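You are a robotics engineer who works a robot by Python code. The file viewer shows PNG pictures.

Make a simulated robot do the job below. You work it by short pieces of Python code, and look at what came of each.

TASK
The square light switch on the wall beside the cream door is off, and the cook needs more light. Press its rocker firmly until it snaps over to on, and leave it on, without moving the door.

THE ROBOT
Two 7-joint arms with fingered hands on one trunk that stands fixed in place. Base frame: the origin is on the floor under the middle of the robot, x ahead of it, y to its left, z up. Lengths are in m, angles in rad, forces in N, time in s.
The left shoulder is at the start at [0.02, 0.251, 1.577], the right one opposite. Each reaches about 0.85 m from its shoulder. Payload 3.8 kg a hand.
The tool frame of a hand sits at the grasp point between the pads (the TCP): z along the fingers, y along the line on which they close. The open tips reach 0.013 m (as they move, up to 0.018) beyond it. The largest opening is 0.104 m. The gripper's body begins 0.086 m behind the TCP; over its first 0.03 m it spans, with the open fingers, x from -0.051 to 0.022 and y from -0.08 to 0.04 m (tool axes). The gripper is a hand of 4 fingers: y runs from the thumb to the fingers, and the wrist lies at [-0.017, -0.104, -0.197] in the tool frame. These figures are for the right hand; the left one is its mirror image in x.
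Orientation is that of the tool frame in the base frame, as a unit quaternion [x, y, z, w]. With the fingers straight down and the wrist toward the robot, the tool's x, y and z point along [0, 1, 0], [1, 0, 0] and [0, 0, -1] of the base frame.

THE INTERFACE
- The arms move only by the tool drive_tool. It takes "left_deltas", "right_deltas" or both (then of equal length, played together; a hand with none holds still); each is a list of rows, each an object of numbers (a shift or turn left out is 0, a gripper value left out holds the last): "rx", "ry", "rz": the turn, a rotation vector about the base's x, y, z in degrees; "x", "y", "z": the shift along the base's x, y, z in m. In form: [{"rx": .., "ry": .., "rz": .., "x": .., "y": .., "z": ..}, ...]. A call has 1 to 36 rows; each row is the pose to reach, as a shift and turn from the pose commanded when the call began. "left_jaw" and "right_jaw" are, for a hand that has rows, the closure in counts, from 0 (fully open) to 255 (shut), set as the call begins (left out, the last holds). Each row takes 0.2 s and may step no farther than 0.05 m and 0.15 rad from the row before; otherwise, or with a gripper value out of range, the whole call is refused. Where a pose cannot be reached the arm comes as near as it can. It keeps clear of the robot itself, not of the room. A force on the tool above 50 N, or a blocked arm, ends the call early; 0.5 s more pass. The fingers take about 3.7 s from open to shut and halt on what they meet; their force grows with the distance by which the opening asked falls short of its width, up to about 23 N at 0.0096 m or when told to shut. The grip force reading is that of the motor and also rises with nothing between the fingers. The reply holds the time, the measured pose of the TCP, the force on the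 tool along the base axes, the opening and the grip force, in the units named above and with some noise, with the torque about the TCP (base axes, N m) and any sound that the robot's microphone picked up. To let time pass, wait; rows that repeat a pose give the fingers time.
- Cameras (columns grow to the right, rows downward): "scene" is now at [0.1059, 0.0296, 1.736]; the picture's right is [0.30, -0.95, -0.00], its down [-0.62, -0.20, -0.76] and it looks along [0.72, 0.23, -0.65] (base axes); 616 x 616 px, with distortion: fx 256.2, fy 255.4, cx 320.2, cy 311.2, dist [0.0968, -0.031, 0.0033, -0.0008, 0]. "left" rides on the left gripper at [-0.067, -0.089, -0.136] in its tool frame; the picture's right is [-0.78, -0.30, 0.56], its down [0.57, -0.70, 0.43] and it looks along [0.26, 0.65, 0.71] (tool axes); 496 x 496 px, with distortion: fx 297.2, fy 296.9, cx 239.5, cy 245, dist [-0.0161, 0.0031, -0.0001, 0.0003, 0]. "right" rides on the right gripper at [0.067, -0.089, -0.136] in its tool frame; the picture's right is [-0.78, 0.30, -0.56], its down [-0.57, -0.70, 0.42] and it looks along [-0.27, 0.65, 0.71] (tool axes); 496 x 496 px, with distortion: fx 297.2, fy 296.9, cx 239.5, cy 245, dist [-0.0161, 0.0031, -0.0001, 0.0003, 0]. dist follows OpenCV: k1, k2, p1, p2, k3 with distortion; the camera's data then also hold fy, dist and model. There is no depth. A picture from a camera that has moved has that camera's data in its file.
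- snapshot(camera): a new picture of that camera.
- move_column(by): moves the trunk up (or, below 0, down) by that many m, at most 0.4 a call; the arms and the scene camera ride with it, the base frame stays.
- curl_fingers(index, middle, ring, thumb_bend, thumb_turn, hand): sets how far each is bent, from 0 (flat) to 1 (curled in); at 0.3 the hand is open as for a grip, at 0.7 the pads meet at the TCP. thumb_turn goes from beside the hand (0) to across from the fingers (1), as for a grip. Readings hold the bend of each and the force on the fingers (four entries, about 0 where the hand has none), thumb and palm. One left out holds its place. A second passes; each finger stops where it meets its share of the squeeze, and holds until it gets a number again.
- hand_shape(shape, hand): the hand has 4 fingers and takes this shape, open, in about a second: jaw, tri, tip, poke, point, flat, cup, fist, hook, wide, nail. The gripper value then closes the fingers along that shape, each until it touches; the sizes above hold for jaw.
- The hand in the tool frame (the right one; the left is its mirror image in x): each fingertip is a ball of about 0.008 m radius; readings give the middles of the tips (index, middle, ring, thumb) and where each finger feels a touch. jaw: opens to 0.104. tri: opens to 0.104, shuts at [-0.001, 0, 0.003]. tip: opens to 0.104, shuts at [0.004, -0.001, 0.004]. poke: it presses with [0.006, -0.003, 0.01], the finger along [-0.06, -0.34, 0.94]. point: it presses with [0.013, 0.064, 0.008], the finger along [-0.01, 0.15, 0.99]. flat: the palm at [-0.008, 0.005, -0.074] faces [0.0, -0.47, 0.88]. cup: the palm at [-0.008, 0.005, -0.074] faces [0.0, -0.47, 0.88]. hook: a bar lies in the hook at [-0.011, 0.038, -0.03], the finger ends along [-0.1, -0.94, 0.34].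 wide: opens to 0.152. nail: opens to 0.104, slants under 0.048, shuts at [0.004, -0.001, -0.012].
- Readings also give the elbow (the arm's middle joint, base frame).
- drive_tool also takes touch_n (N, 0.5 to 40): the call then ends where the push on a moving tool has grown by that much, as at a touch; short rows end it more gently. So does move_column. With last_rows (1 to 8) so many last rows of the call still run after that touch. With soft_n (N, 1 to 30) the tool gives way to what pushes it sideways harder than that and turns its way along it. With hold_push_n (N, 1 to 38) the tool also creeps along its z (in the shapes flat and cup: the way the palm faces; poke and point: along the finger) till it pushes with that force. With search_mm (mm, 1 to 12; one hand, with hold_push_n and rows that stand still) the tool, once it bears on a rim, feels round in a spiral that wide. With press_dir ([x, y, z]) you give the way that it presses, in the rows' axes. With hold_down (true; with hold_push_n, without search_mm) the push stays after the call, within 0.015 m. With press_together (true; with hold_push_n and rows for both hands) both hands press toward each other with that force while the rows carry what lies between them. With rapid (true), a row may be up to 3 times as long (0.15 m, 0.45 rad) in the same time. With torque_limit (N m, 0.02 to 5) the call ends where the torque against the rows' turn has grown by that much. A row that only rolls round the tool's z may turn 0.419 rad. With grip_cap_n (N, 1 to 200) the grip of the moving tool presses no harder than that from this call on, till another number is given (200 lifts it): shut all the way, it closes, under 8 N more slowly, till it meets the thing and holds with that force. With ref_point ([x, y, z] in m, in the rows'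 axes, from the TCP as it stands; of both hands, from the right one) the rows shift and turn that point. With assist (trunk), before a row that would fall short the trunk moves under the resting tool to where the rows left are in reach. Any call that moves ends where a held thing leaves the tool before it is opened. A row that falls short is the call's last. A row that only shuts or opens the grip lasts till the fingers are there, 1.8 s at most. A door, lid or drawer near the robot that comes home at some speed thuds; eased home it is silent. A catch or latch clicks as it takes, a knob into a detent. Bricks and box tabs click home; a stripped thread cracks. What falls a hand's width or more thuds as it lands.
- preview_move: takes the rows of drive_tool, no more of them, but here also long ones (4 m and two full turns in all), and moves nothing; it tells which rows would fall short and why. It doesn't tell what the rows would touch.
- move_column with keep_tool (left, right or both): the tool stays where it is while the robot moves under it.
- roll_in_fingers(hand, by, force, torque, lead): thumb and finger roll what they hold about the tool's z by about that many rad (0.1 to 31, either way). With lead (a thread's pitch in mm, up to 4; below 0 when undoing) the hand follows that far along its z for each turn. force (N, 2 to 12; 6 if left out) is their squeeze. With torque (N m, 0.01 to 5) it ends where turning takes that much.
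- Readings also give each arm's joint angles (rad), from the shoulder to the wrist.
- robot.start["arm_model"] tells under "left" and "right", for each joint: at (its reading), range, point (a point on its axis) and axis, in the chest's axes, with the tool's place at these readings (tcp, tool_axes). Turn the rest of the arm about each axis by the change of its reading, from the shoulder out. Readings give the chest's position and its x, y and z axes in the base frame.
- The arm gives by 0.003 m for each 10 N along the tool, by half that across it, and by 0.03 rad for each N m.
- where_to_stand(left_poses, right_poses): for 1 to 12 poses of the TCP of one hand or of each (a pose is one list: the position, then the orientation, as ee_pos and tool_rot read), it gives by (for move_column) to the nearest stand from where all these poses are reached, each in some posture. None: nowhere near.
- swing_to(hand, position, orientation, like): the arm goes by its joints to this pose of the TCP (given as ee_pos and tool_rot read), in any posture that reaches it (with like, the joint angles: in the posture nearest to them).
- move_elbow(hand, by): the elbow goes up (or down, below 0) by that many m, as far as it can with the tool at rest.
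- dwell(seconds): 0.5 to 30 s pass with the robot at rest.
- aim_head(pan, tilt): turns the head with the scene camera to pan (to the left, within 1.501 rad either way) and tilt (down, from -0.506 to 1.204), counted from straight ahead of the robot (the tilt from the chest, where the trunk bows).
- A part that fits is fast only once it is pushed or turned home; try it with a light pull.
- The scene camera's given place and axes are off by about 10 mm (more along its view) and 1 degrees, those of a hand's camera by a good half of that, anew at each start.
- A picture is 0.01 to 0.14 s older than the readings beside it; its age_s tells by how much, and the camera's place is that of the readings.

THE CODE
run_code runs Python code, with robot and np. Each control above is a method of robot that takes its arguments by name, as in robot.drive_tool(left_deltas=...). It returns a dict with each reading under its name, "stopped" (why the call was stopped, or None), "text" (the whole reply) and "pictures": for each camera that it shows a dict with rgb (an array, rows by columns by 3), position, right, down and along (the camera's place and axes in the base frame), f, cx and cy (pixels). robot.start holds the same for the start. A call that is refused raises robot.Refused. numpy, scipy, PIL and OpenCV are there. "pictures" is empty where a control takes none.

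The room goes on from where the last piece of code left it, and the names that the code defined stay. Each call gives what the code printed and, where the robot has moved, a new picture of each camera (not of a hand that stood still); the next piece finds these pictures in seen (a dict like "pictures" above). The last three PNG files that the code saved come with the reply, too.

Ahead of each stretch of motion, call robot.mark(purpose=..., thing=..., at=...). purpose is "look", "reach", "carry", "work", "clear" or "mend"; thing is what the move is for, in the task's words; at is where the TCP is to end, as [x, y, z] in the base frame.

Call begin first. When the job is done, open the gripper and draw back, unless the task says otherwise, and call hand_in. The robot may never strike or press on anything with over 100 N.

Request:
begin()

```text
The code runs in /workdir/runs/start0.
t: 0.0
left_ee_pos: [0.4699, 0.2746, 1.3774]
left_tool_rot: [0.707, 0.707, 0.0, 0.0]
left_wrist_force: [0.3, -0.5, 0.2]
left_moment: [-0.03, -0.02, 0.01]
left_gripper_width: 0.1036
left_grasp_force: 0.1
left_shape: jaw
left_bend: [0.3, 0.3, 0.3, 0.3, 0.98]
left_finger forces: [0.0, 0.0, 0.0, 0.0, 0.1, 0.1]
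left_fingertips: [[-0.0126, 0.0594, 0.003], [0.0108, 0.0601, 0.0043], [0.0344, 0.0596, -0.0003], [0.0, -0.0604, 0.0003]]
left_joint angles: [0.703, 0.822, -0.48, 2.164, 0.75, -1.714, 0.744]
left_elbow: [0.1885, 0.4776, 1.4185]
right_ee_pos: [0.4007, -0.1613, 1.2784]
right_tool_rot: [0.707, 0.707, 0.0, -0.001]
right_wrist_force: [0.5, -1.0, 0.0]
right_moment: [0.01, -0.02, -0.01]
right_gripper_width: 0.1039
right_grasp_force: 0.1
right_shape: jaw
right_bend: [0.3, 0.3, 0.3, 0.3, 0.98]
right_finger forces: [0.0, 0.1, 0.0, 0.0, 0.0, 0.1]
right_fingertips: [[0.0123, 0.0591, 0.0029], [-0.0119, 0.0601, 0.0034], [-0.0355, 0.0594, -0.0001], [0.0001, -0.0601, 0.0012]]
right_joint angles: [0.52, 0.625, -0.791, 2.332, 0.33, -1.763, 0.991]
right_elbow: [0.1737, -0.4221, 1.3494]
trunk travel left (down, up): [-0.727, 0.029]
chest position: [0.0054, 0.0011, 1.5772]
chest axes: [[1.0, -0.0002, -0.0025], [0.0002, 1.0, -0.0003], [0.0025, 0.0003, 1.0]]
head pan, tilt: [0.307, 0.705]
at 0 s; pictures: scene, right, left
```

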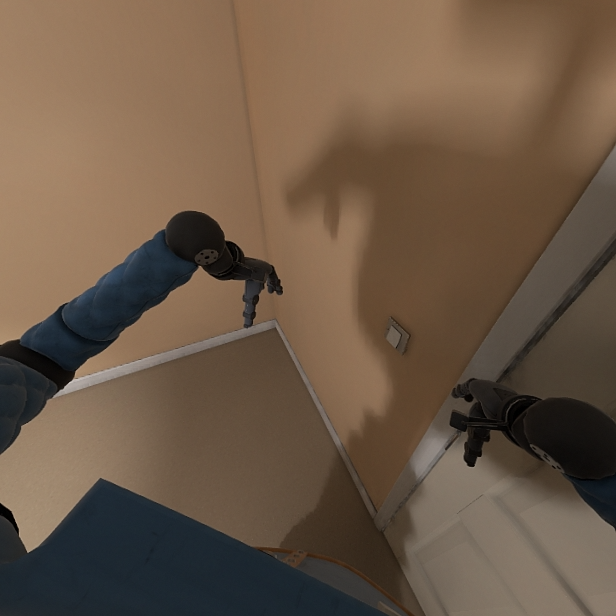

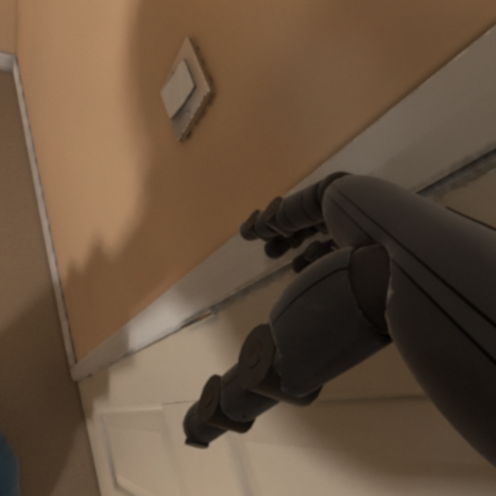

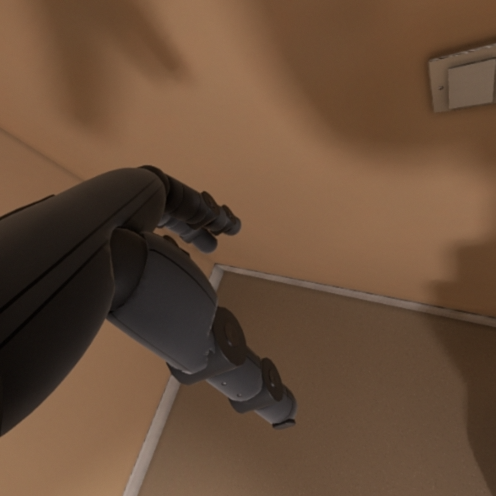

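```python
import cv2
from PIL import Image
S=robot.start
print(S.keys())
P=S['pictures']
for k,p in P.items():
    print(k,{a:(b if a!='rgb' else b.shape) for a,b in p.items()})
def crop(p,x0,y0,x1,y1,s,name,gain=1.0):
    im=p['rgb'][y0:y1,x0:x1].astype(float)*gain
    im=cv2.resize(np.clip(im,0,255).astype(np.uint8),None,fx=s,fy=s,interpolation=cv2.INTER_CUBIC)
    Image.fromarray(im).save(name)
crop(P['scene'],370,305,430,365,14,'a.png',1.8)
crop(P['right'],140,25,240,155,8,'b.png',1.6)
crop(P['left'],406,30,496,130,9,'c.png',1.8)
print(S['arm_model'])
```

```text
dict_keys(['stopped', 'text', 't', 'left_ee_pos', 'left_tool_rot', 'left_wrist_force', 'left_moment', 'left_gripper_width', 'left_grasp_force', 'left_shape', 'left_bend', 'left_finger forces', 'left_fingertips', 'left_joint angles', 'left_elbow', 'right_ee_pos', 'right_tool_rot', 'right_wrist_force', 'right_moment', 'right_gripper_width', 'right_grasp_force', 'right_shape', 'right_bend', 'right_finger forces', 'right_fingertips', 'right_joint angles', 'right_elbow', 'trunk travel left (down, up)', 'chest position', 'chest axes', 'head pan, tilt', 'pictures', 'arm_model'])
scene {'position': array([0.1059, 0.0296, 1.736 ]), 'right': array([ 3.015e-01, -9.535e-01, -4.000e-04]), 'down': array([-0.6192, -0.1955, -0.7605]), 'along': array([ 0.725 ,  0.2295, -0.6493]), 'f': 256.2, 'cx': 320.2, 'cy': 311.2, 'fy': 255.4, 'dist': array([ 0.0968, -0.031 ,  0.0033, -0.0008,  0.    ]), 'model': 'radial', 'age_s': 0.083, 'rgb': (616, 616, 3)}
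right {'position': array([ 0.3123, -0.0945,  1.4151]), 'right': array([ 0.2967, -0.7756,  0.5572]), 'down': array([-0.7014, -0.5729, -0.424 ]), 'along': array([ 0.6481, -0.2651, -0.714 ]), 'f': 297.2, 'cx': 239.5, 'cy': 245.0, 'fy': 296.9, 'dist': array([-0.0161,  0.0031, -0.0001,  0.0003,  0.    ]), 'model': 'radial', 'age_s': 0.093, 'rgb': (496, 496, 3)}
left {'position': array([0.3816, 0.2069, 1.5135]), 'right': array([-0.2974, -0.7763, -0.5559]), 'down': array([-0.7017,  0.5726, -0.4241]), 'along': array([ 0.6474,  0.2639, -0.7149]), 'f': 297.2, 'cx': 239.5, 'cy': 245.0, 'fy': 296.9, 'dist': array([-0.0161,  0.0031, -0.0001,  0.0003,  0.    ]), 'model': 'radial', 'age_s': 0.089, 'rgb': (496, 496, 3)}
{'left': {'at': [0.70372, 0.82135, -0.47909, 2.16403, 0.74979, -1.71409, 0.74334], 'range': [[-1.15192, 2.96706], [-0.40143, 2.56563], [-2.56563, 2.56563], [0.03491, 2.51327], [-2.86234, 2.86234], [-2.00713, 2.00713], [-3.00197, 3.00197]], 'point': [[0.0163, 0.1811, 0.0009], [0.0163, 0.2501, 0.0009], [0.0591, 0.3209, -0.0492], [0.1853, 0.4769, -0.1567], [0.258, 0.4258, -0.1114], [0.358, 0.2903, 0.0008], [0.3913, 0.2903, -0.043]], 'axis': [[0.0, -1.0, -0.0003], [0.7609, -0.0002, 0.6489], [-0.4421, -0.7322, 0.5182], [0.0707, -0.6043, -0.7936], [-0.4943, 0.6698, -0.5541], [-0.5387, -0.7363, -0.4095], [-0.6047, -0.0005, 0.7964]], 'slides': [False, False, False, False, False, False, False], 'tcp': [0.4632, 0.2736, -0.1954], 'tool_axes': [[-0.0004, 1.0, 0.0003], [1.0, 0.0004, 0.0036], [0.0036, 0.0003, -1.0]]}, 'right': {'at': [0.52011, 0.6257, -0.79151, 2.33211, 0.33004, -1.76313, 0.9917], 'range': [[-1.15192, 2.96706], [-0.40143, 2.56563], [-2.56563, 2.56563], [0.03491, 2.51327], [-2.86234, 2.86234], [-2.00713, 2.00713], [-3.00197, 3.00197]], 'point': [[0.0163, -0.1822, 0.0008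], [0.0163, -0.2512, 0.0008], [0.0554, -0.3078, -0.0672], [0.1709, -0.4229, -0.2261], [0.226, -0.3454, -0.1959], [0.2892, -0.1792, -0.0993], [0.3225, -0.1792, -0.1431]], 'axis': [[0.0, -1.0, -0.0003], [-0.8666, 0.0002, -0.499], [0.4045, -0.5854, -0.7026], [0.4111, -0.5699, 0.7115], [0.3125, 0.8213, 0.4773], [0.6665, -0.5476, 0.506], [0.6047, 0.0001, -0.7964]], 'slides': [False, False, False, False, False, False, False], 'tcp': [0.3944, -0.1624, -0.2954], 'tool_axes': [[0.0003, 1.0, 0.0003], [1.0, -0.0003, 0.0036], [0.0036, 0.0003, -1.0]]}}
at 0 s; pictures: a.png, b.png, c.png
```

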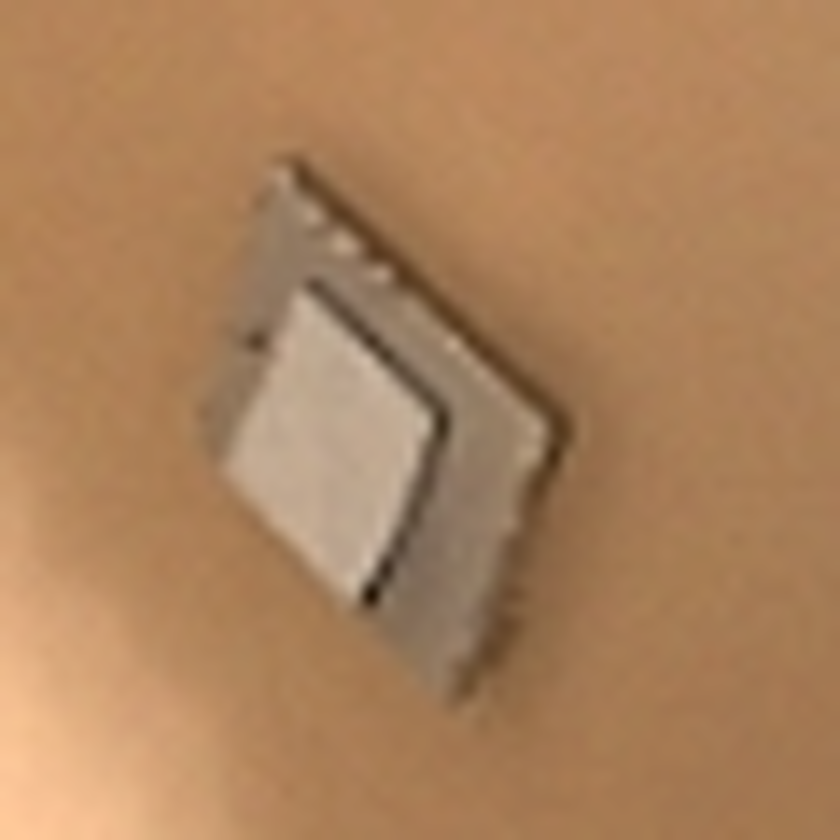

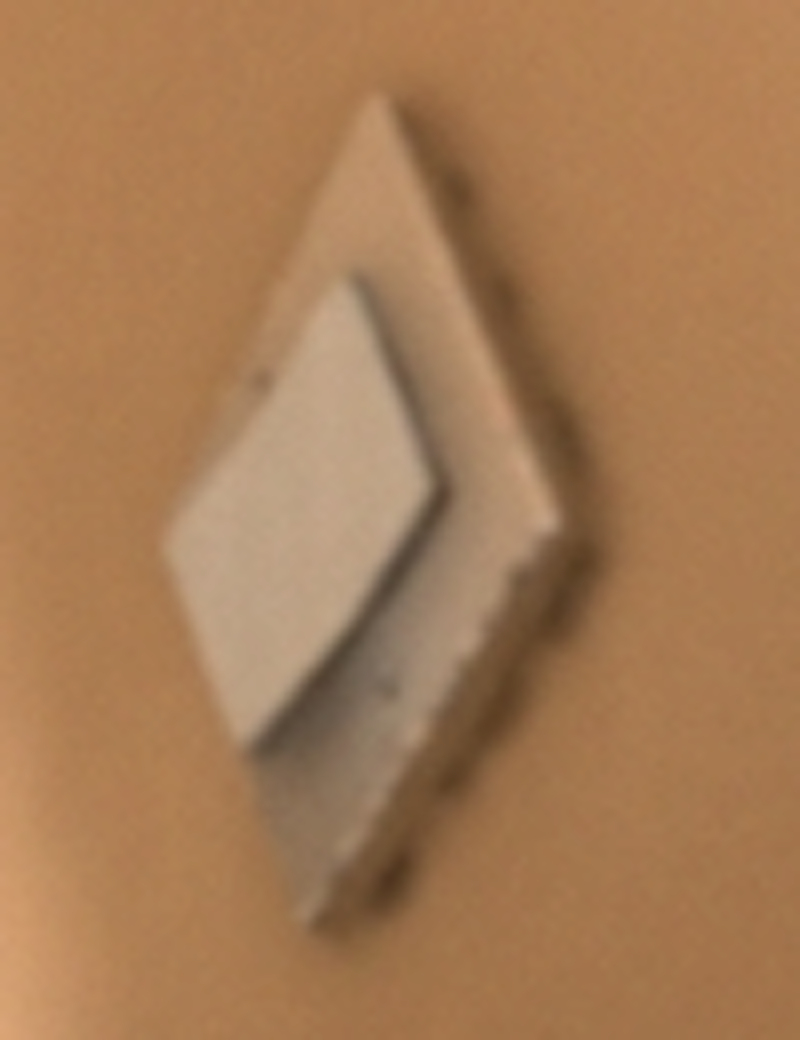

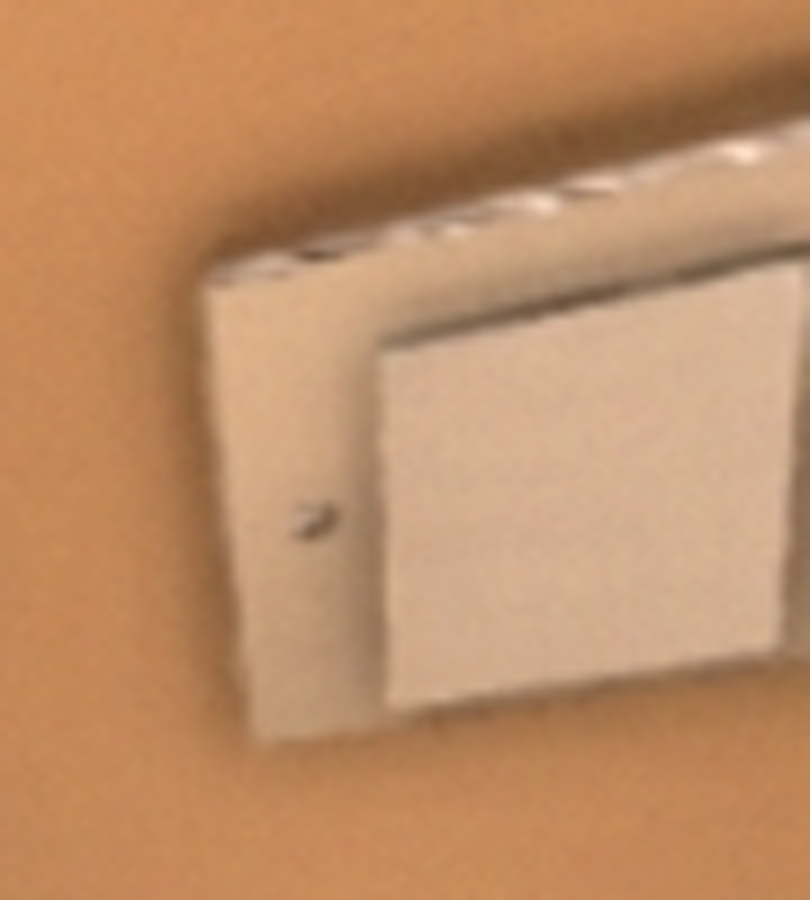

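```python
np.set_printoptions(precision=4,suppress=True)
def ray(p,u,v):
    K=np.array([[p['f'],0,p['cx']],[0,p['fy'],p['cy']],[0,0,1.]])
    x,y=cv2.undistortPoints(np.array([[[u,v]]],float),K,np.array(p['dist']))[0,0]
    d=x*p['right']+y*p['down']+p['along']
    return np.array(p['position']),d/np.linalg.norm(d)
def proj(p,X):
    K=np.array([[p['f'],0,p['cx']],[0,p['fy'],p['cy']],[0,0,1.]])
    X=np.atleast_2d(X)-p['position']
    C=X@np.array([p['right'],p['down'],p['along']]).T
    return cv2.projectPoints(C,np.zeros(3),np.zeros(3),K,np.array(p['dist']))[0][:,0]
def tri(rs):
    A=sum(np.eye(3)-np.outer(d,d) for o,d in rs);b=sum((np.eye(3)-np.outer(d,d))@o for o,d in rs)
    X=np.linalg.solve(A,b)
    return X,[np.linalg.norm(np.cross(X-o,d)) for o,d in rs]
cr={'scene':(370,305,14),'right':(140,25,8),'left':(406,30,9)}
def px(c,u,v):
    x,y,s=cr[c];return x+(u+.5)/s-.5,y+(v+.5)/s-.5
obs={'rTL':{'scene':(305,288),'right':(347,275),'left':(383,352)},
'rTR':{'scene':(440,418),'right':(436,487),'left':(803,258)},
'rBR':{'scene':(358,603),'right':(245,752),'left':(778,648)},
'rBL':{'scene':(220,468),'right':(163,545),'left':(390,708)},
'pTL':{'scene':(283,165),'right':(380,92),'left':(207,288)},
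'pTR':{'scene':(552,425),'right':(558,522)},
'pBR':{'scene':(450,705),'right':(303,925)},
'pBL':{'scene':(195,435),'left':(255,742)},
'sL':{'scene':(252,342),'right':(262,378),'left':(315,520)}}
X={}
for k,o in obs.items():
    X[k],e=tri([ray(P[c],*px(c,*uv)) for c,uv in o.items()])
    s=''
    if 'left' in o and 'right' in o:
        s=tri([ray(P[c],*px(c,*o[c])) for c in('left','right')])
    print(k,X[k],np.array(e),s)
def onz(p,u,v,z):
    o,d=ray(p,u,v);return o+d*(z-o[2])/d[2]
for uv in [(275,329),(325,425),(374,518),(60,396)]: print(onz(P['scene'],*uv,0))
for uv in [(12,70),(40,220),(70,366)]: print(onz(P['right'],*uv,0))
for uv in [(222,271),(490,325)]: print(onz(P['left'],*uv,0))
```

```text
rTL [ 0.6763 -0.0065  1.2226] [0.0053 0.0029 0.0028] (array([ 0.6748, -0.0087,  1.2212]), [np.float64(0.0001475304081493533), np.float64(0.0001475304081497322)])
rTR [ 0.6469 -0.0359  1.2225] [0.0059 0.0034 0.003 ] (array([ 0.6459, -0.0387,  1.2206]), [np.float64(0.00043619355254368423), np.float64(0.00043619355254352653)])
rBR [ 0.6417 -0.0307  1.1696] [0.0073 0.0043 0.0035] (array([ 0.6406, -0.034 ,  1.1667]), [np.float64(0.00040364690893642425), np.float64(0.00040364690893652047)])
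rBL [0.6713 0.0003 1.1699] [0.0073 0.0043 0.0034] (array([ 0.6699, -0.0028,  1.1675]), [np.float64(0.0004981097980635539), np.float64(0.0004981097980635184)])
pTL [0.6929 0.0039 1.2381] [0.0058 0.0018 0.0043] (array([0.6899, 0.0026, 1.2367]), [np.float64(0.0012513935346326027), np.float64(0.0012513935346328167)])
pTR [ 0.659  -0.0534  1.2216] [0.0009 0.0009] 
pBR [ 0.6691 -0.0516  1.1239] [0.0001 0.0001] 
pBL [0.6775 0.0124 1.1751] [0.0029 0.0029] 
sL [ 0.6832 -0.      1.1974] [0.0065 0.0038 0.0032] (array([ 0.6816, -0.0027,  1.1955]), [np.float64(0.0007178453904637029), np.float64(0.000717845390463842)])
[1.6619 0.978  0.    ]
[0.9208 0.2536 0.    ]
[ 0.5432 -0.1267  0.    ]
[0.5945 2.1425 0.    ]
[1.638  0.9808 0.    ]
[0.9923 0.3187 0.    ]
[ 0.5341 -0.1584  0.    ]
[1.6513 0.9639 0.    ]
[ 0.6173 -0.0731  0.    ]
at 0 s; pictures: none, as the robot has not moved
```

```python
from scipy.spatial.transform import Rotation as Rot
n=np.array([0.714,-0.700,0]);n/=np.linalg.norm(n);t=np.array([-n[1],n[0],0]);up=np.array([0,0,1.])
top=np.array([0.6604,-0.0237,1.2209]);bot=np.array([0.6553,-0.0184,1.1671])
press=bot+(top-bot)*0.2
print(press)
tipL=np.array([-0.006,-0.003,0.01]);fdir=np.array([0.06,-0.34,0.94]);wr=np.array([0.017,-0.104,-0.197])
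p0=np.array(S['left_ee_pos']);R0=Rot.from_quat(S['left_tool_rot'])
def mk(yaw,pitch,roll):
    z=(np.cos(np.radians(yaw))*n+np.sin(np.radians(yaw))*t)*np.cos(np.radians(pitch))-up*np.sin(np.radians(pitch))
    l=np.cross(up,z);l/=np.linalg.norm(l);u=np.cross(z,l)
    y=np.cos(np.radians(roll))*u+np.sin(np.radians(roll))*l
    return Rot.from_matrix(np.array([np.cross(y,z),y,z]).T)
sh=np.array([0.02,0.251,1.577])
for a in [(10,10,90),(10,15,90),(5,15,80),(10,15,100),(10,20,100),(10,15,110),(5,20,70),(5,15,60)]:
    R=mk(*a);tcp=press+n*0.01-R.apply(tipL)
    f=R.apply(fdir);rv=(R*R0.inv()).as_rotvec(degrees=True)
    print(a,'finger n,t,up',np.array([f@n,f@t,f[2]]),'wrist d',np.linalg.norm(tcp+R.apply(wr)-sh).round(3),'turn',np.linalg.norm(rv).round())
    rows=[dict(zip(['x','y','z','rx','ry','rz'],map(float,[*(q-p0),*rv]))) for q in (tcp-n*0.06,tcp)]
    print('   ',robot.preview_move(left_deltas=rows)['text'])
```

```text
[ 0.6563 -0.0195  1.1779]
(10, 10, 90) finger n,t,up [ 0.9604 -0.1759 -0.2223] wrist d 0.617 turn 95.0
    left hand would fall short: row 1, 2 (row 1: joint 7 at its end (1 is at the shoulder); short by 0.012 m and 0.052 rad; the last pose is in reach with the trunk moved by -0.1 m; with assist the robot looks for a place from which the rows are in reach)
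left fingertips at the last pose, as now bent (base frame): [[0.692, 0.027, 1.187], [0.69, 0.03, 1.164], [0.683, 0.035, 1.141], [0.621, -0.068, 1.175]]
(10, 15, 90) finger n,t,up [ 0.9379 -0.1799 -0.3012] wrist d 0.607 turn 91.0
    left hand would fall short: row 2 (row 2: joint 7 at its end (1 is at the shoulder); short by 0.04 m and 0.0 rad; another posture of the arm reaches the last pose; with assist the robot looks for a place from which the rows are in reach)
left fingertips at the last pose, as now bent (base frame): [[0.692, 0.027, 1.187], [0.689, 0.031, 1.165], [0.681, 0.036, 1.143], [0.621, -0.068, 1.176]]
(5, 15, 80) finger n,t,up [ 0.9023 -0.2467 -0.3574] wrist d 0.61 turn 84.0
    left hand would fall short: row 1, 2 (row 1: joint 7 at its end (1 is at the shoulder); short by 0.003 m and 0.017 rad; another posture of the arm reaches the last pose; with assist the robot looks for a place from which the rows are in reach)
left fingertips at the last pose, as now bent (base frame): [[0.698, 0.021, 1.198], [0.697, 0.028, 1.176], [0.692, 0.037, 1.154], [0.617, -0.061, 1.167]]
(10, 15, 100) finger n,t,up [ 0.9541 -0.1823 -0.2433] wrist d 0.6 turn 96.0
    left hand would fall short: row 2 (row 2: the arm would meet the robot's body; short by 0.02 m and 0.0 rad; another posture of the arm reaches the last pose; with assist the robot looks for a place from which the rows are in reach)
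left fingertips at the last pose, as now bent (base frame): [[0.69, 0.029, 1.177], [0.684, 0.029, 1.154], [0.674, 0.031, 1.133], [0.623, -0.07, 1.186]]
(10, 20, 100) finger n,t,up [ 0.9298 -0.1866 -0.3215] wrist d 0.594 turn 93.0
    every row is in reach
left fingertips at the last pose, as now bent (base frame): [[0.69, 0.029, 1.177], [0.683, 0.03, 1.156], [0.671, 0.034, 1.135], [0.624, -0.07, 1.187]]
(10, 15, 110) finger n,t,up [ 0.9685 -0.1745 -0.1854] wrist d 0.594 turn 102.0
    left hand would fall short: row 2 (row 2: the arm would meet the robot's body; short by 0.004 m and 0.0 rad; the last pose is in reach with the trunk moved by -0.05 m; with assist the robot looks for a place from which the rows are in reach)
left fingertips at the last pose, as now bent (base frame): [[0.687, 0.029, 1.166], [0.679, 0.026, 1.145], [0.666, 0.025, 1.124], [0.626, -0.07, 1.195]]
(5, 20, 70) finger n,t,up [ 0.8472 -0.226  -0.4838] wrist d 0.607 turn 76.0
    left hand would fall short: row 2 (row 2: joint 7 at its end (1 is at the shoulder); short by 0.034 m and 0.0 rad; another posture of the arm reaches the last pose; with assist the robot looks for a place from which the rows are in reach)
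left fingertips at the last pose, as now bent (base frame): [[0.699, 0.015, 1.207], [0.7, 0.026, 1.187], [0.696, 0.039, 1.167], [0.616, -0.056, 1.159]]
(5, 15, 60) finger n,t,up [ 0.8703 -0.1893 -0.4577] wrist d 0.626 turn 77.0
    left hand would fall short: row 1, 2 (row 1: joint 7 at its end (1 is at the shoulder); short by 0.022 m and 0.087 rad; another posture of the arm reaches the last pose; with assist the robot looks for a place from which the rows are in reach)
left fingertips at the last pose, as now bent (base frame): [[0.696, 0.011, 1.217], [0.701, 0.023, 1.197], [0.701, 0.038, 1.178], [0.619, -0.052, 1.15]]
at 0 s; pictures: scene
```

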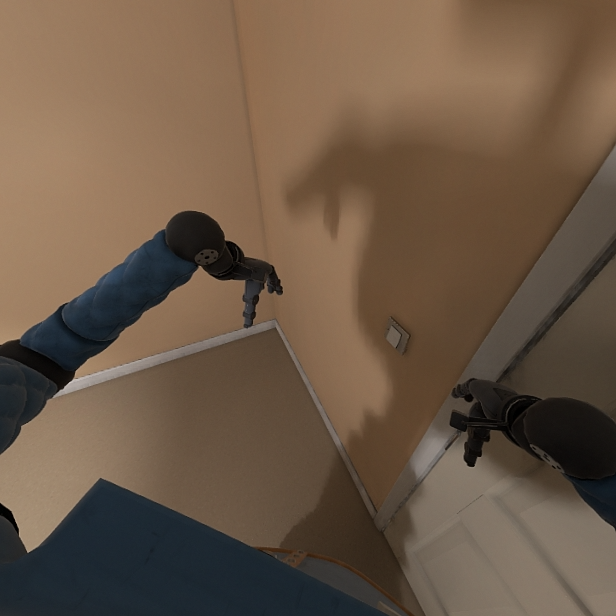

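```python
def row(d,rv): return dict(zip(['x','y','z','rx','ry','rz'],map(float,[*d,*rv])))
def path(pa,Ra,pb,Rb,N):
    rv=(Rb*Ra.inv()).as_rotvec(degrees=True)
    u=np.arange(1,N+1)/N; s=0.3*u+0.7*(3*u**2-2*u**3)
    return [row((pb-pa)*k,rv*k) for k in s],rv
for a in [(10,20,100),(10,20,110),(15,20,100),(15,20,110),(10,25,100),(10,25,110),(5,22,110),(10,22,105),(15,25,100),(10,25,120),(10,25,90)]:
    R=mk(*a);tcp=press-R.apply(tipL)
    f=R.apply(fdir)
    rows,rv=path(p0,R0,tcp-n*0.045,R,18)
    rows+=[row(tcp+n*d-p0,rv) for d in(-0.02,0,0.01,0.02,0.03)]
    print(a,'finger n,t,up',np.array([f@n,f@t,f[2]]),'wrist d',np.linalg.norm(tcp+R.apply(wr)-sh).round(3),'turn',np.linalg.norm(rv).round())
    print('   ',robot.preview_move(left_deltas=rows)['text'].split('\n')[0])
```

```text
(10, 20, 100) finger n,t,up [ 0.9298 -0.1866 -0.3215] wrist d 0.586 turn 93.0
    every row is in reach
(10, 20, 110) finger n,t,up [ 0.9491 -0.1779 -0.2652] wrist d 0.582 turn 99.0
    every row is in reach
(15, 20, 100) finger n,t,up [ 0.9426 -0.1049 -0.3215] wrist d 0.594 turn 96.0
    left hand would fall short: row 22, 23 (row 22: the arm would meet the robot's body; short by 0.011 m and 0.0 rad; another posture of the arm reaches the last pose; with assist the robot looks for a place from which the rows are in reach)
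(15, 20, 110) finger n,t,up [ 0.961  -0.0945 -0.2652] wrist d 0.59 turn 103.0
    left hand would fall short: row 22, 23 (row 22: the arm would meet the robot's body; short by 0.008 m and 0.0 rad; another posture of the arm reaches the last pose; with assist the robot looks for a place from which the rows are in reach)
(10, 25, 100) finger n,t,up [ 0.8989 -0.1921 -0.3973] wrist d 0.582 turn 90.0
    every row is in reach
(10, 25, 110) finger n,t,up [ 0.923  -0.1825 -0.343 ] wrist d 0.58 turn 96.0
    every row is in reach
(5, 22, 110) finger n,t,up [ 0.9202 -0.2608 -0.2966] wrist d 0.575 turn 95.0
    every row is in reach
(10, 22, 105) finger n,t,up [ 0.9291 -0.1854 -0.3243] wrist d 0.583 turn 95.0
    every row is in reach
(15, 25, 100) finger n,t,up [ 0.9122 -0.113  -0.3973] wrist d 0.59 turn 93.0
    every row is in reach
(10, 25, 120) finger n,t,up [ 0.9445 -0.1629 -0.2903] wrist d 0.579 turn 104.0
    every row is in reach
(10, 25, 90) finger n,t,up [ 0.8731 -0.1913 -0.4516] wrist d 0.585 turn 83.0
    every row is in reach
at 0 s; pictures: scene
```

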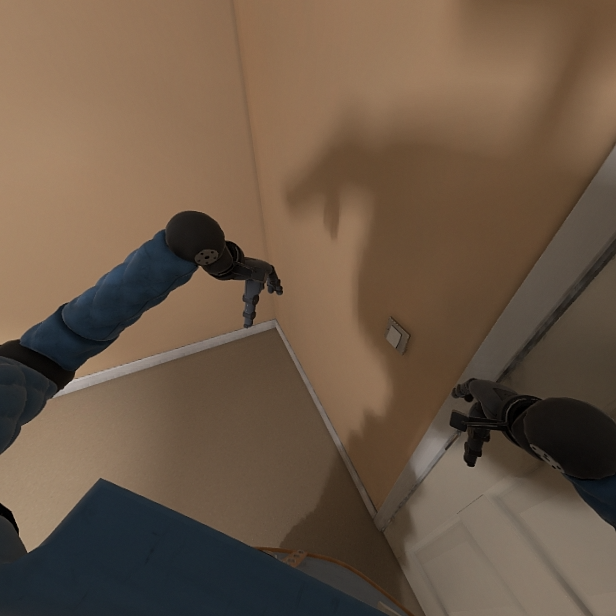

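```python
R1=mk(10,20,108)
tcp_touch=press-R1.apply(tipL)
pre=tcp_touch-n*0.04
robot.mark(purpose='reach',thing='rocker of the light switch',at=pre.tolist())
r=robot.hand_shape(shape='poke',hand='left')
print(r['left_fingertips'],r['left_bend'])
rows,rv=path(p0,R0,pre,R1,17)
pv=robot.preview_move(left_deltas=rows)['text'];print(pv)
if pv.startswith('every row'):
    r=robot.drive_tool(left_deltas=rows)
    print(r['text'])
print(pre,R1.as_quat())
```

```text
[[-0.0065, -0.0025, 0.002], [0.0111, -0.004, -0.04], [0.0303, -0.0066, -0.0512], [-0.0177, 0.0009, -0.0334]] [0.72, 0.89, 0.93, 1.0, 0.84]
every row is in reach
left fingertips at the last pose, as now bent (base frame): [[0.62, 0.012, 1.182], [0.58, 0.033, 1.182], [0.561, 0.035, 1.17], [0.599, 0.036, 1.204]]
t: 6.2
left_ee_pos: [0.6151, 0.0155, 1.1754]
left_tool_rot: [0.118, 0.812, -0.252, 0.513]
left_wrist_force: [-0.1, 0.3, 0.4]
left_moment: [0.02, 0.0, 0.01]
left_gripper_width: 0.0
left_grasp_force: 0.0
left_shape: poke
left_bend: [0.71, 0.93, 0.95, 1.0, 1.0]
left_finger forces: [0.0, 0.0, 0.0, 0.0, 0.0, 0.0]
left_fingertips: [[-0.0068, -0.0005, 0.0028], [0.0114, -0.0038, -0.0463], [0.0301, -0.0071, -0.0528], [-0.0074, -0.004, -0.0392]]
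left_joint angles: [0.433, -0.04, -0.744, 1.203, -0.71, -0.888, 2.773]
left_elbow: [0.1767, 0.2202, 1.2952]
right_ee_pos: [0.4015, -0.1648, 1.2779]
right_tool_rot: [0.707, 0.707, 0.0, -0.001]
right_wrist_force: [0.2, 0.4, -0.1]
right_moment: [0.03, 0.03, 0.02]
right_gripper_width: 0.1039
right_grasp_force: 0.1
right_shape: jaw
right_bend: [0.3, 0.3, 0.3, 0.3, 0.98]
right_finger forces: [0.1, 0.1, 0.1, 0.0, 0.1, 0.0]
right_fingertips: [[0.0123, 0.0591, 0.0029], [-0.0119, 0.0601, 0.0034], [-0.0355, 0.0594, -0.0001], [0.0001, -0.0601, 0.0012]]
right_joint angles: [0.522, 0.625, -0.791, 2.33, 0.332, -1.765, 0.991]
right_elbow: [0.1736, -0.4243, 1.3485]
left joints allow a turn about the tool's z of: [0.873, -1.047]
trunk travel left (down, up): [-0.727, 0.029]
chest position: [0.0029, -0.001, 1.5762]
chest axes: [[1.0, 0.0, -0.0024], [0.0, 1.0, 0.0007], [0.0024, -0.0007, 1.0]]
head pan, tilt: [0.307, 0.705]
[0.6187 0.016  1.175 ] [ 0.1171  0.8107 -0.2534  0.5146]
at 6 s; pictures: scene, left
```

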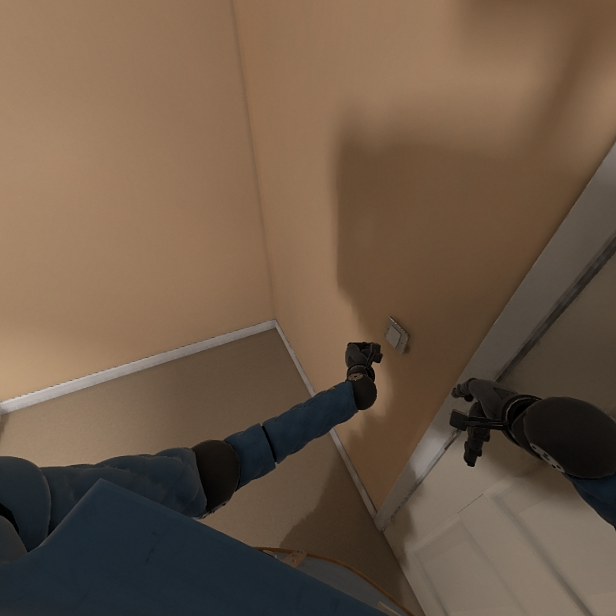

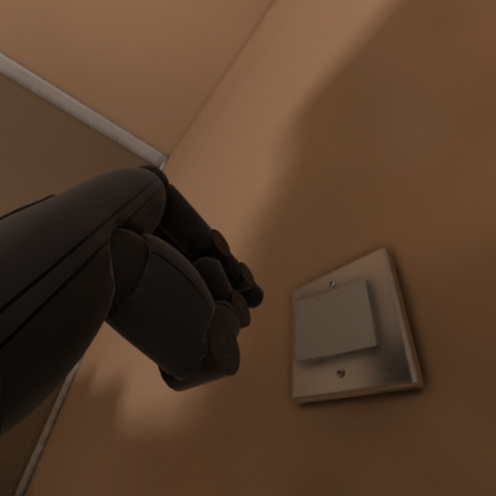

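```python
L1=seen['left'];S1=seen['scene']
Rm=Rot.from_quat(r['left_tool_rot']);tip=np.array(r['left_ee_pos'])+Rm.apply(r['left_fingertips'][0])
C={k:tri([ray(P[c],*px(c,*obs[k][c])) for c in('left','right')])[0] for k in('rTL','rTR','rBR','rBL','sL','pTL')}
x0,y0,s=220,230,5
im=cv2.resize(np.clip(L1['rgb'][y0:420,x0:440]*2.5,0,255).astype(np.uint8),None,fx=s,fy=s,interpolation=cv2.INTER_CUBIC)
for k,q in list(C.items())+[('tip',tip),('press',press)]:
    u,v=proj(L1,q)[0];c=(int((u-x0+.5)*s),int((v-y0+.5)*s));print(k,c)
    cv2.circle(im,c,3,(255,0,0),-1)
Image.fromarray(im).save('a.png');print(tip)
```

```text
rTL (701, 238)
rTR (756, 574)
rBR (352, 657)
rBL (350, 354)
sL (536, 255)
pTL (800, 72)
tip (131, 351)
press (416, 479)
[0.6201 0.014  1.1806]
at 6 s; pictures: a.png
```

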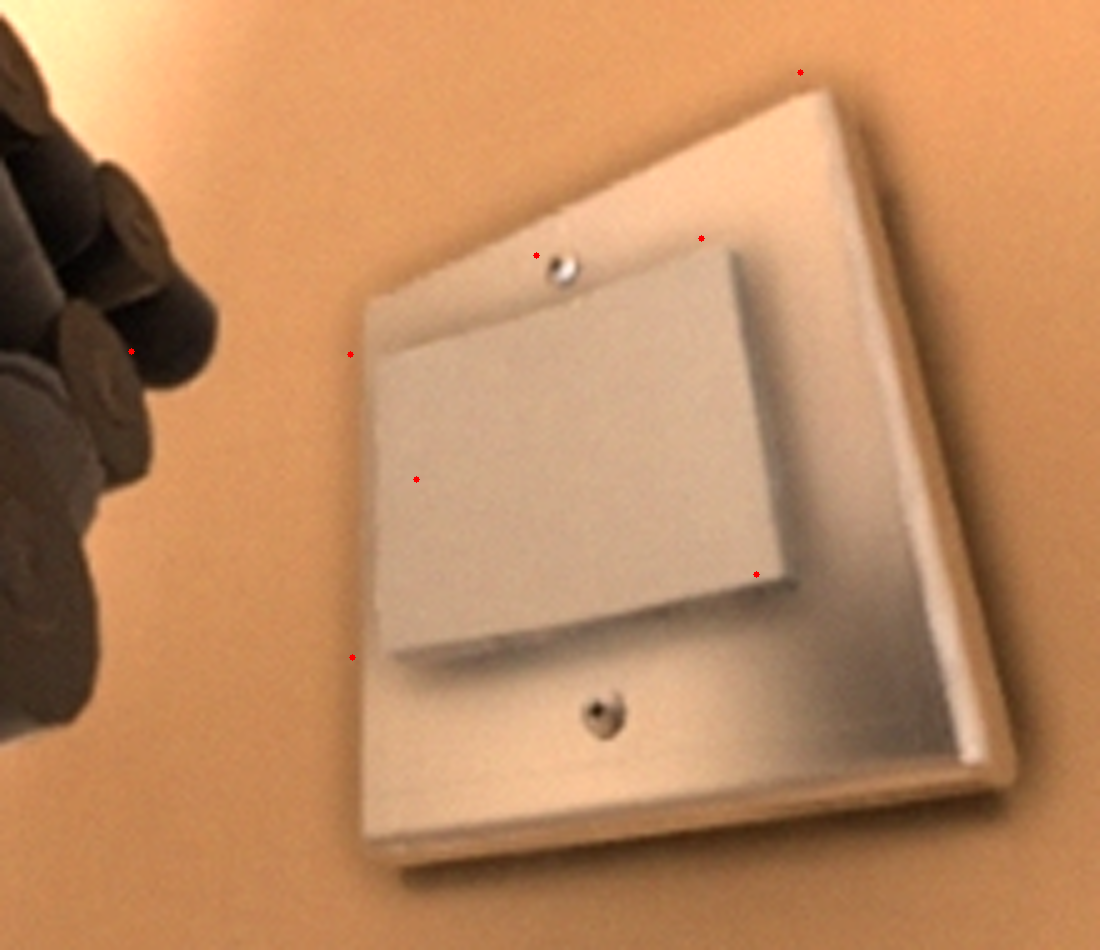

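```python
dz=-0.002
ds=list(np.arange(0.005,0.0351,0.005))+list(np.arange(0.037,0.0571,0.002))
rows=[row(n*d+up*dz*min(1,d/0.03)+t*0.001*min(1,d/0.03),[0,0,0]) for d in ds]
robot.mark(purpose='work',thing='rocker of the light switch',at=(np.array(r['left_ee_pos'])+n*0.048+up*dz).tolist())
r2=robot.drive_tool(left_deltas=rows,touch_n=8)
print(r2['text']);print((np.array(r2['left_ee_pos'])-r['left_ee_pos'])@n)
```

```text
t: 10.1
left_ee_pos: [0.652, -0.0166, 1.1733]
left_tool_rot: [0.116, 0.812, -0.252, 0.513]
left_wrist_force: [-2.7, 2.2, -0.9]
left_moment: [-0.04, -0.04, 0.01]
left_gripper_width: 0.0
left_grasp_force: 0.1
left_shape: poke
left_bend: [0.71, 0.93, 0.95, 1.0, 1.0]
left_finger forces: [2.9, 0.0, 0.0, 0.0, 0.1, 0.0]
left_fingertips: [[-0.0068, -0.0005, 0.0028], [0.0114, -0.0038, -0.0463], [0.0301, -0.0071, -0.0528], [-0.0074, -0.004, -0.0392]]
left_touch: [[-0.011, 0.0025, 0.0109], -, -, -]
left_joint angles: [0.658, -0.11, -0.948, 0.88, -0.637, -0.876, 3.0]
left_elbow: [0.2258, 0.1928, 1.3347]
right_ee_pos: [0.4016, -0.1646, 1.2781]
right_tool_rot: [0.707, 0.707, 0.0, -0.001]
right_wrist_force: [-0.7, 0.1, -0.7]
right_moment: [0.0, 0.0, -0.01]
right_gripper_width: 0.1039
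right_grasp_force: 0.2
right_shape: jaw
right_bend: [0.3, 0.3, 0.3, 0.3, 0.98]
right_finger forces: [0.0, 0.1, 0.0, 0.0, 0.0, 0.1]
right_fingertips: [[0.0123, 0.0591, 0.0029], [-0.0119, 0.0601, 0.0034], [-0.0355, 0.0594, -0.0001], [0.0001, -0.0601, 0.0012]]
right_joint angles: [0.522, 0.625, -0.791, 2.33, 0.332, -1.763, 0.991]
right_elbow: [0.1755, -0.4221, 1.3487]
left joints allow a turn about the tool's z of: [0.349, -2.443]
trunk travel left (down, up): [-0.727, 0.029]
chest position: [0.0027, -0.0007, 1.5765]
chest axes: [[1.0, -0.0001, -0.0023], [0.0001, 1.0, 0.0005], [0.0023, -0.0005, 1.0]]
head pan, tilt: [0.307, 0.705]
heard: click
stopped in row 17 (left hand): the force on the tool changed by as much as was asked; the commanded pose now lies on the row's line, as far along as the tool got
0.04882158005516143
at 10 s; pictures: scene, left
```

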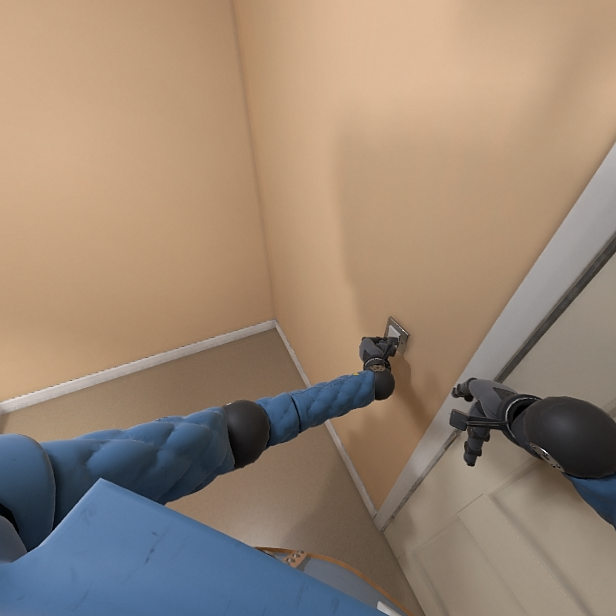

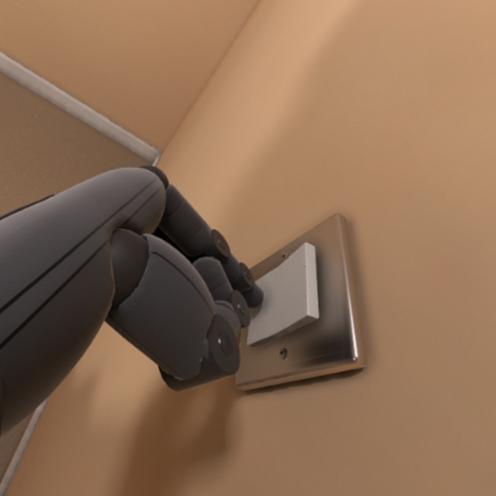

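```python
pa=np.array(r2['left_ee_pos']);pb=pa-n*0.14
rows,_=path(pa,R1,pb,R1,7)
pv=robot.preview_move(left_deltas=rows)['text'];print(pv)
if pv.startswith('every row'):
    robot.mark(purpose='clear',thing='light switch',at=pb.tolist())
    r3=robot.drive_tool(left_deltas=rows)
    print(r3['stopped'],[l for l in r3['text'].split('\n') if 'heard' in l])
    r4=robot.hand_shape(shape='jaw',hand='left')
    print(r4['text'])
```

```text
every row is in reach
left fingertips at the last pose, as now bent (base frame): [[0.558, 0.079, 1.18], [0.51, 0.1, 1.182], [0.495, 0.1, 1.168], [0.523, 0.098, 1.196]]
None []
t: 13.4
left_ee_pos: [0.5529, 0.0777, 1.1742]
left_tool_rot: [0.117, 0.811, -0.253, 0.514]
left_wrist_force: [0.1, -0.1, 0.0]
left_moment: [0.04, -0.01, 0.0]
left_gripper_width: 0.0946
left_grasp_force: 0.0
left_shape: jaw
left_bend: [0.32, 0.32, 0.36, 0.35, 0.98]
left_finger forces: [0.1, 0.0, 0.0, 0.0, 0.0, 0.1]
left_fingertips: [[-0.0117, 0.0563, 0.0052], [0.0107, 0.058, 0.0038], [0.0339, 0.0521, 0.0022], [-0.0001, -0.057, 0.0019]]
left_joint angles: [0.318, 0.25, -0.878, 1.569, -0.606, -1.021, 2.834]
left_elbow: [0.1368, 0.3059, 1.2803]
right_ee_pos: [0.4016, -0.1645, 1.2779]
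right_tool_rot: [0.707, 0.707, 0.0, -0.001]
right_wrist_force: [0.4, -0.3, -0.2]
right_moment: [0.0, 0.02, 0.0]
right_gripper_width: 0.1039
right_grasp_force: 0.1
right_shape: jaw
right_bend: [0.3, 0.3, 0.3, 0.3, 0.98]
right_finger forces: [0.0, 0.0, 0.0, 0.0, 0.0, 0.0]
right_fingertips: [[0.0123, 0.0591, 0.0029], [-0.0119, 0.0601, 0.0034], [-0.0355, 0.0594, -0.0001], [0.0001, -0.0601, 0.0012]]
right_joint angles: [0.522, 0.625, -0.791, 2.33, 0.332, -1.765, 0.991]
right_elbow: [0.1742, -0.423, 1.3507]
trunk travel left (down, up): [-0.727, 0.029]
chest position: [0.0027, -0.0006, 1.5762]
chest axes: [[1.0, 0.0, -0.0023], [0.0, 1.0, 0.0004], [0.0023, -0.0004, 1.0]]
head pan, tilt: [0.307, 0.705]
at 14 s; pictures: scene, left
```

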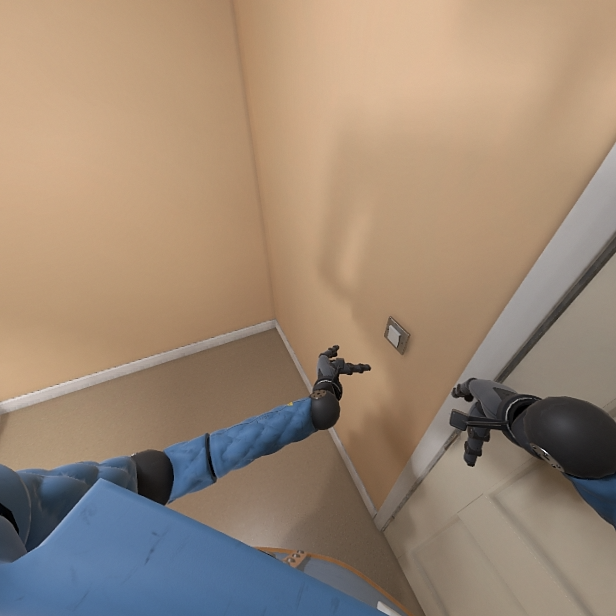

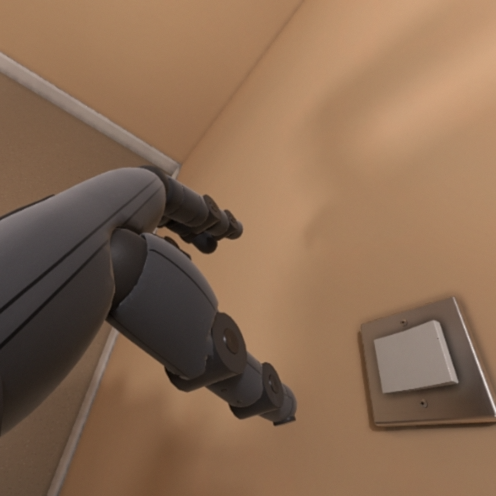

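Request:
hand_in()

```text
Handed in.
```

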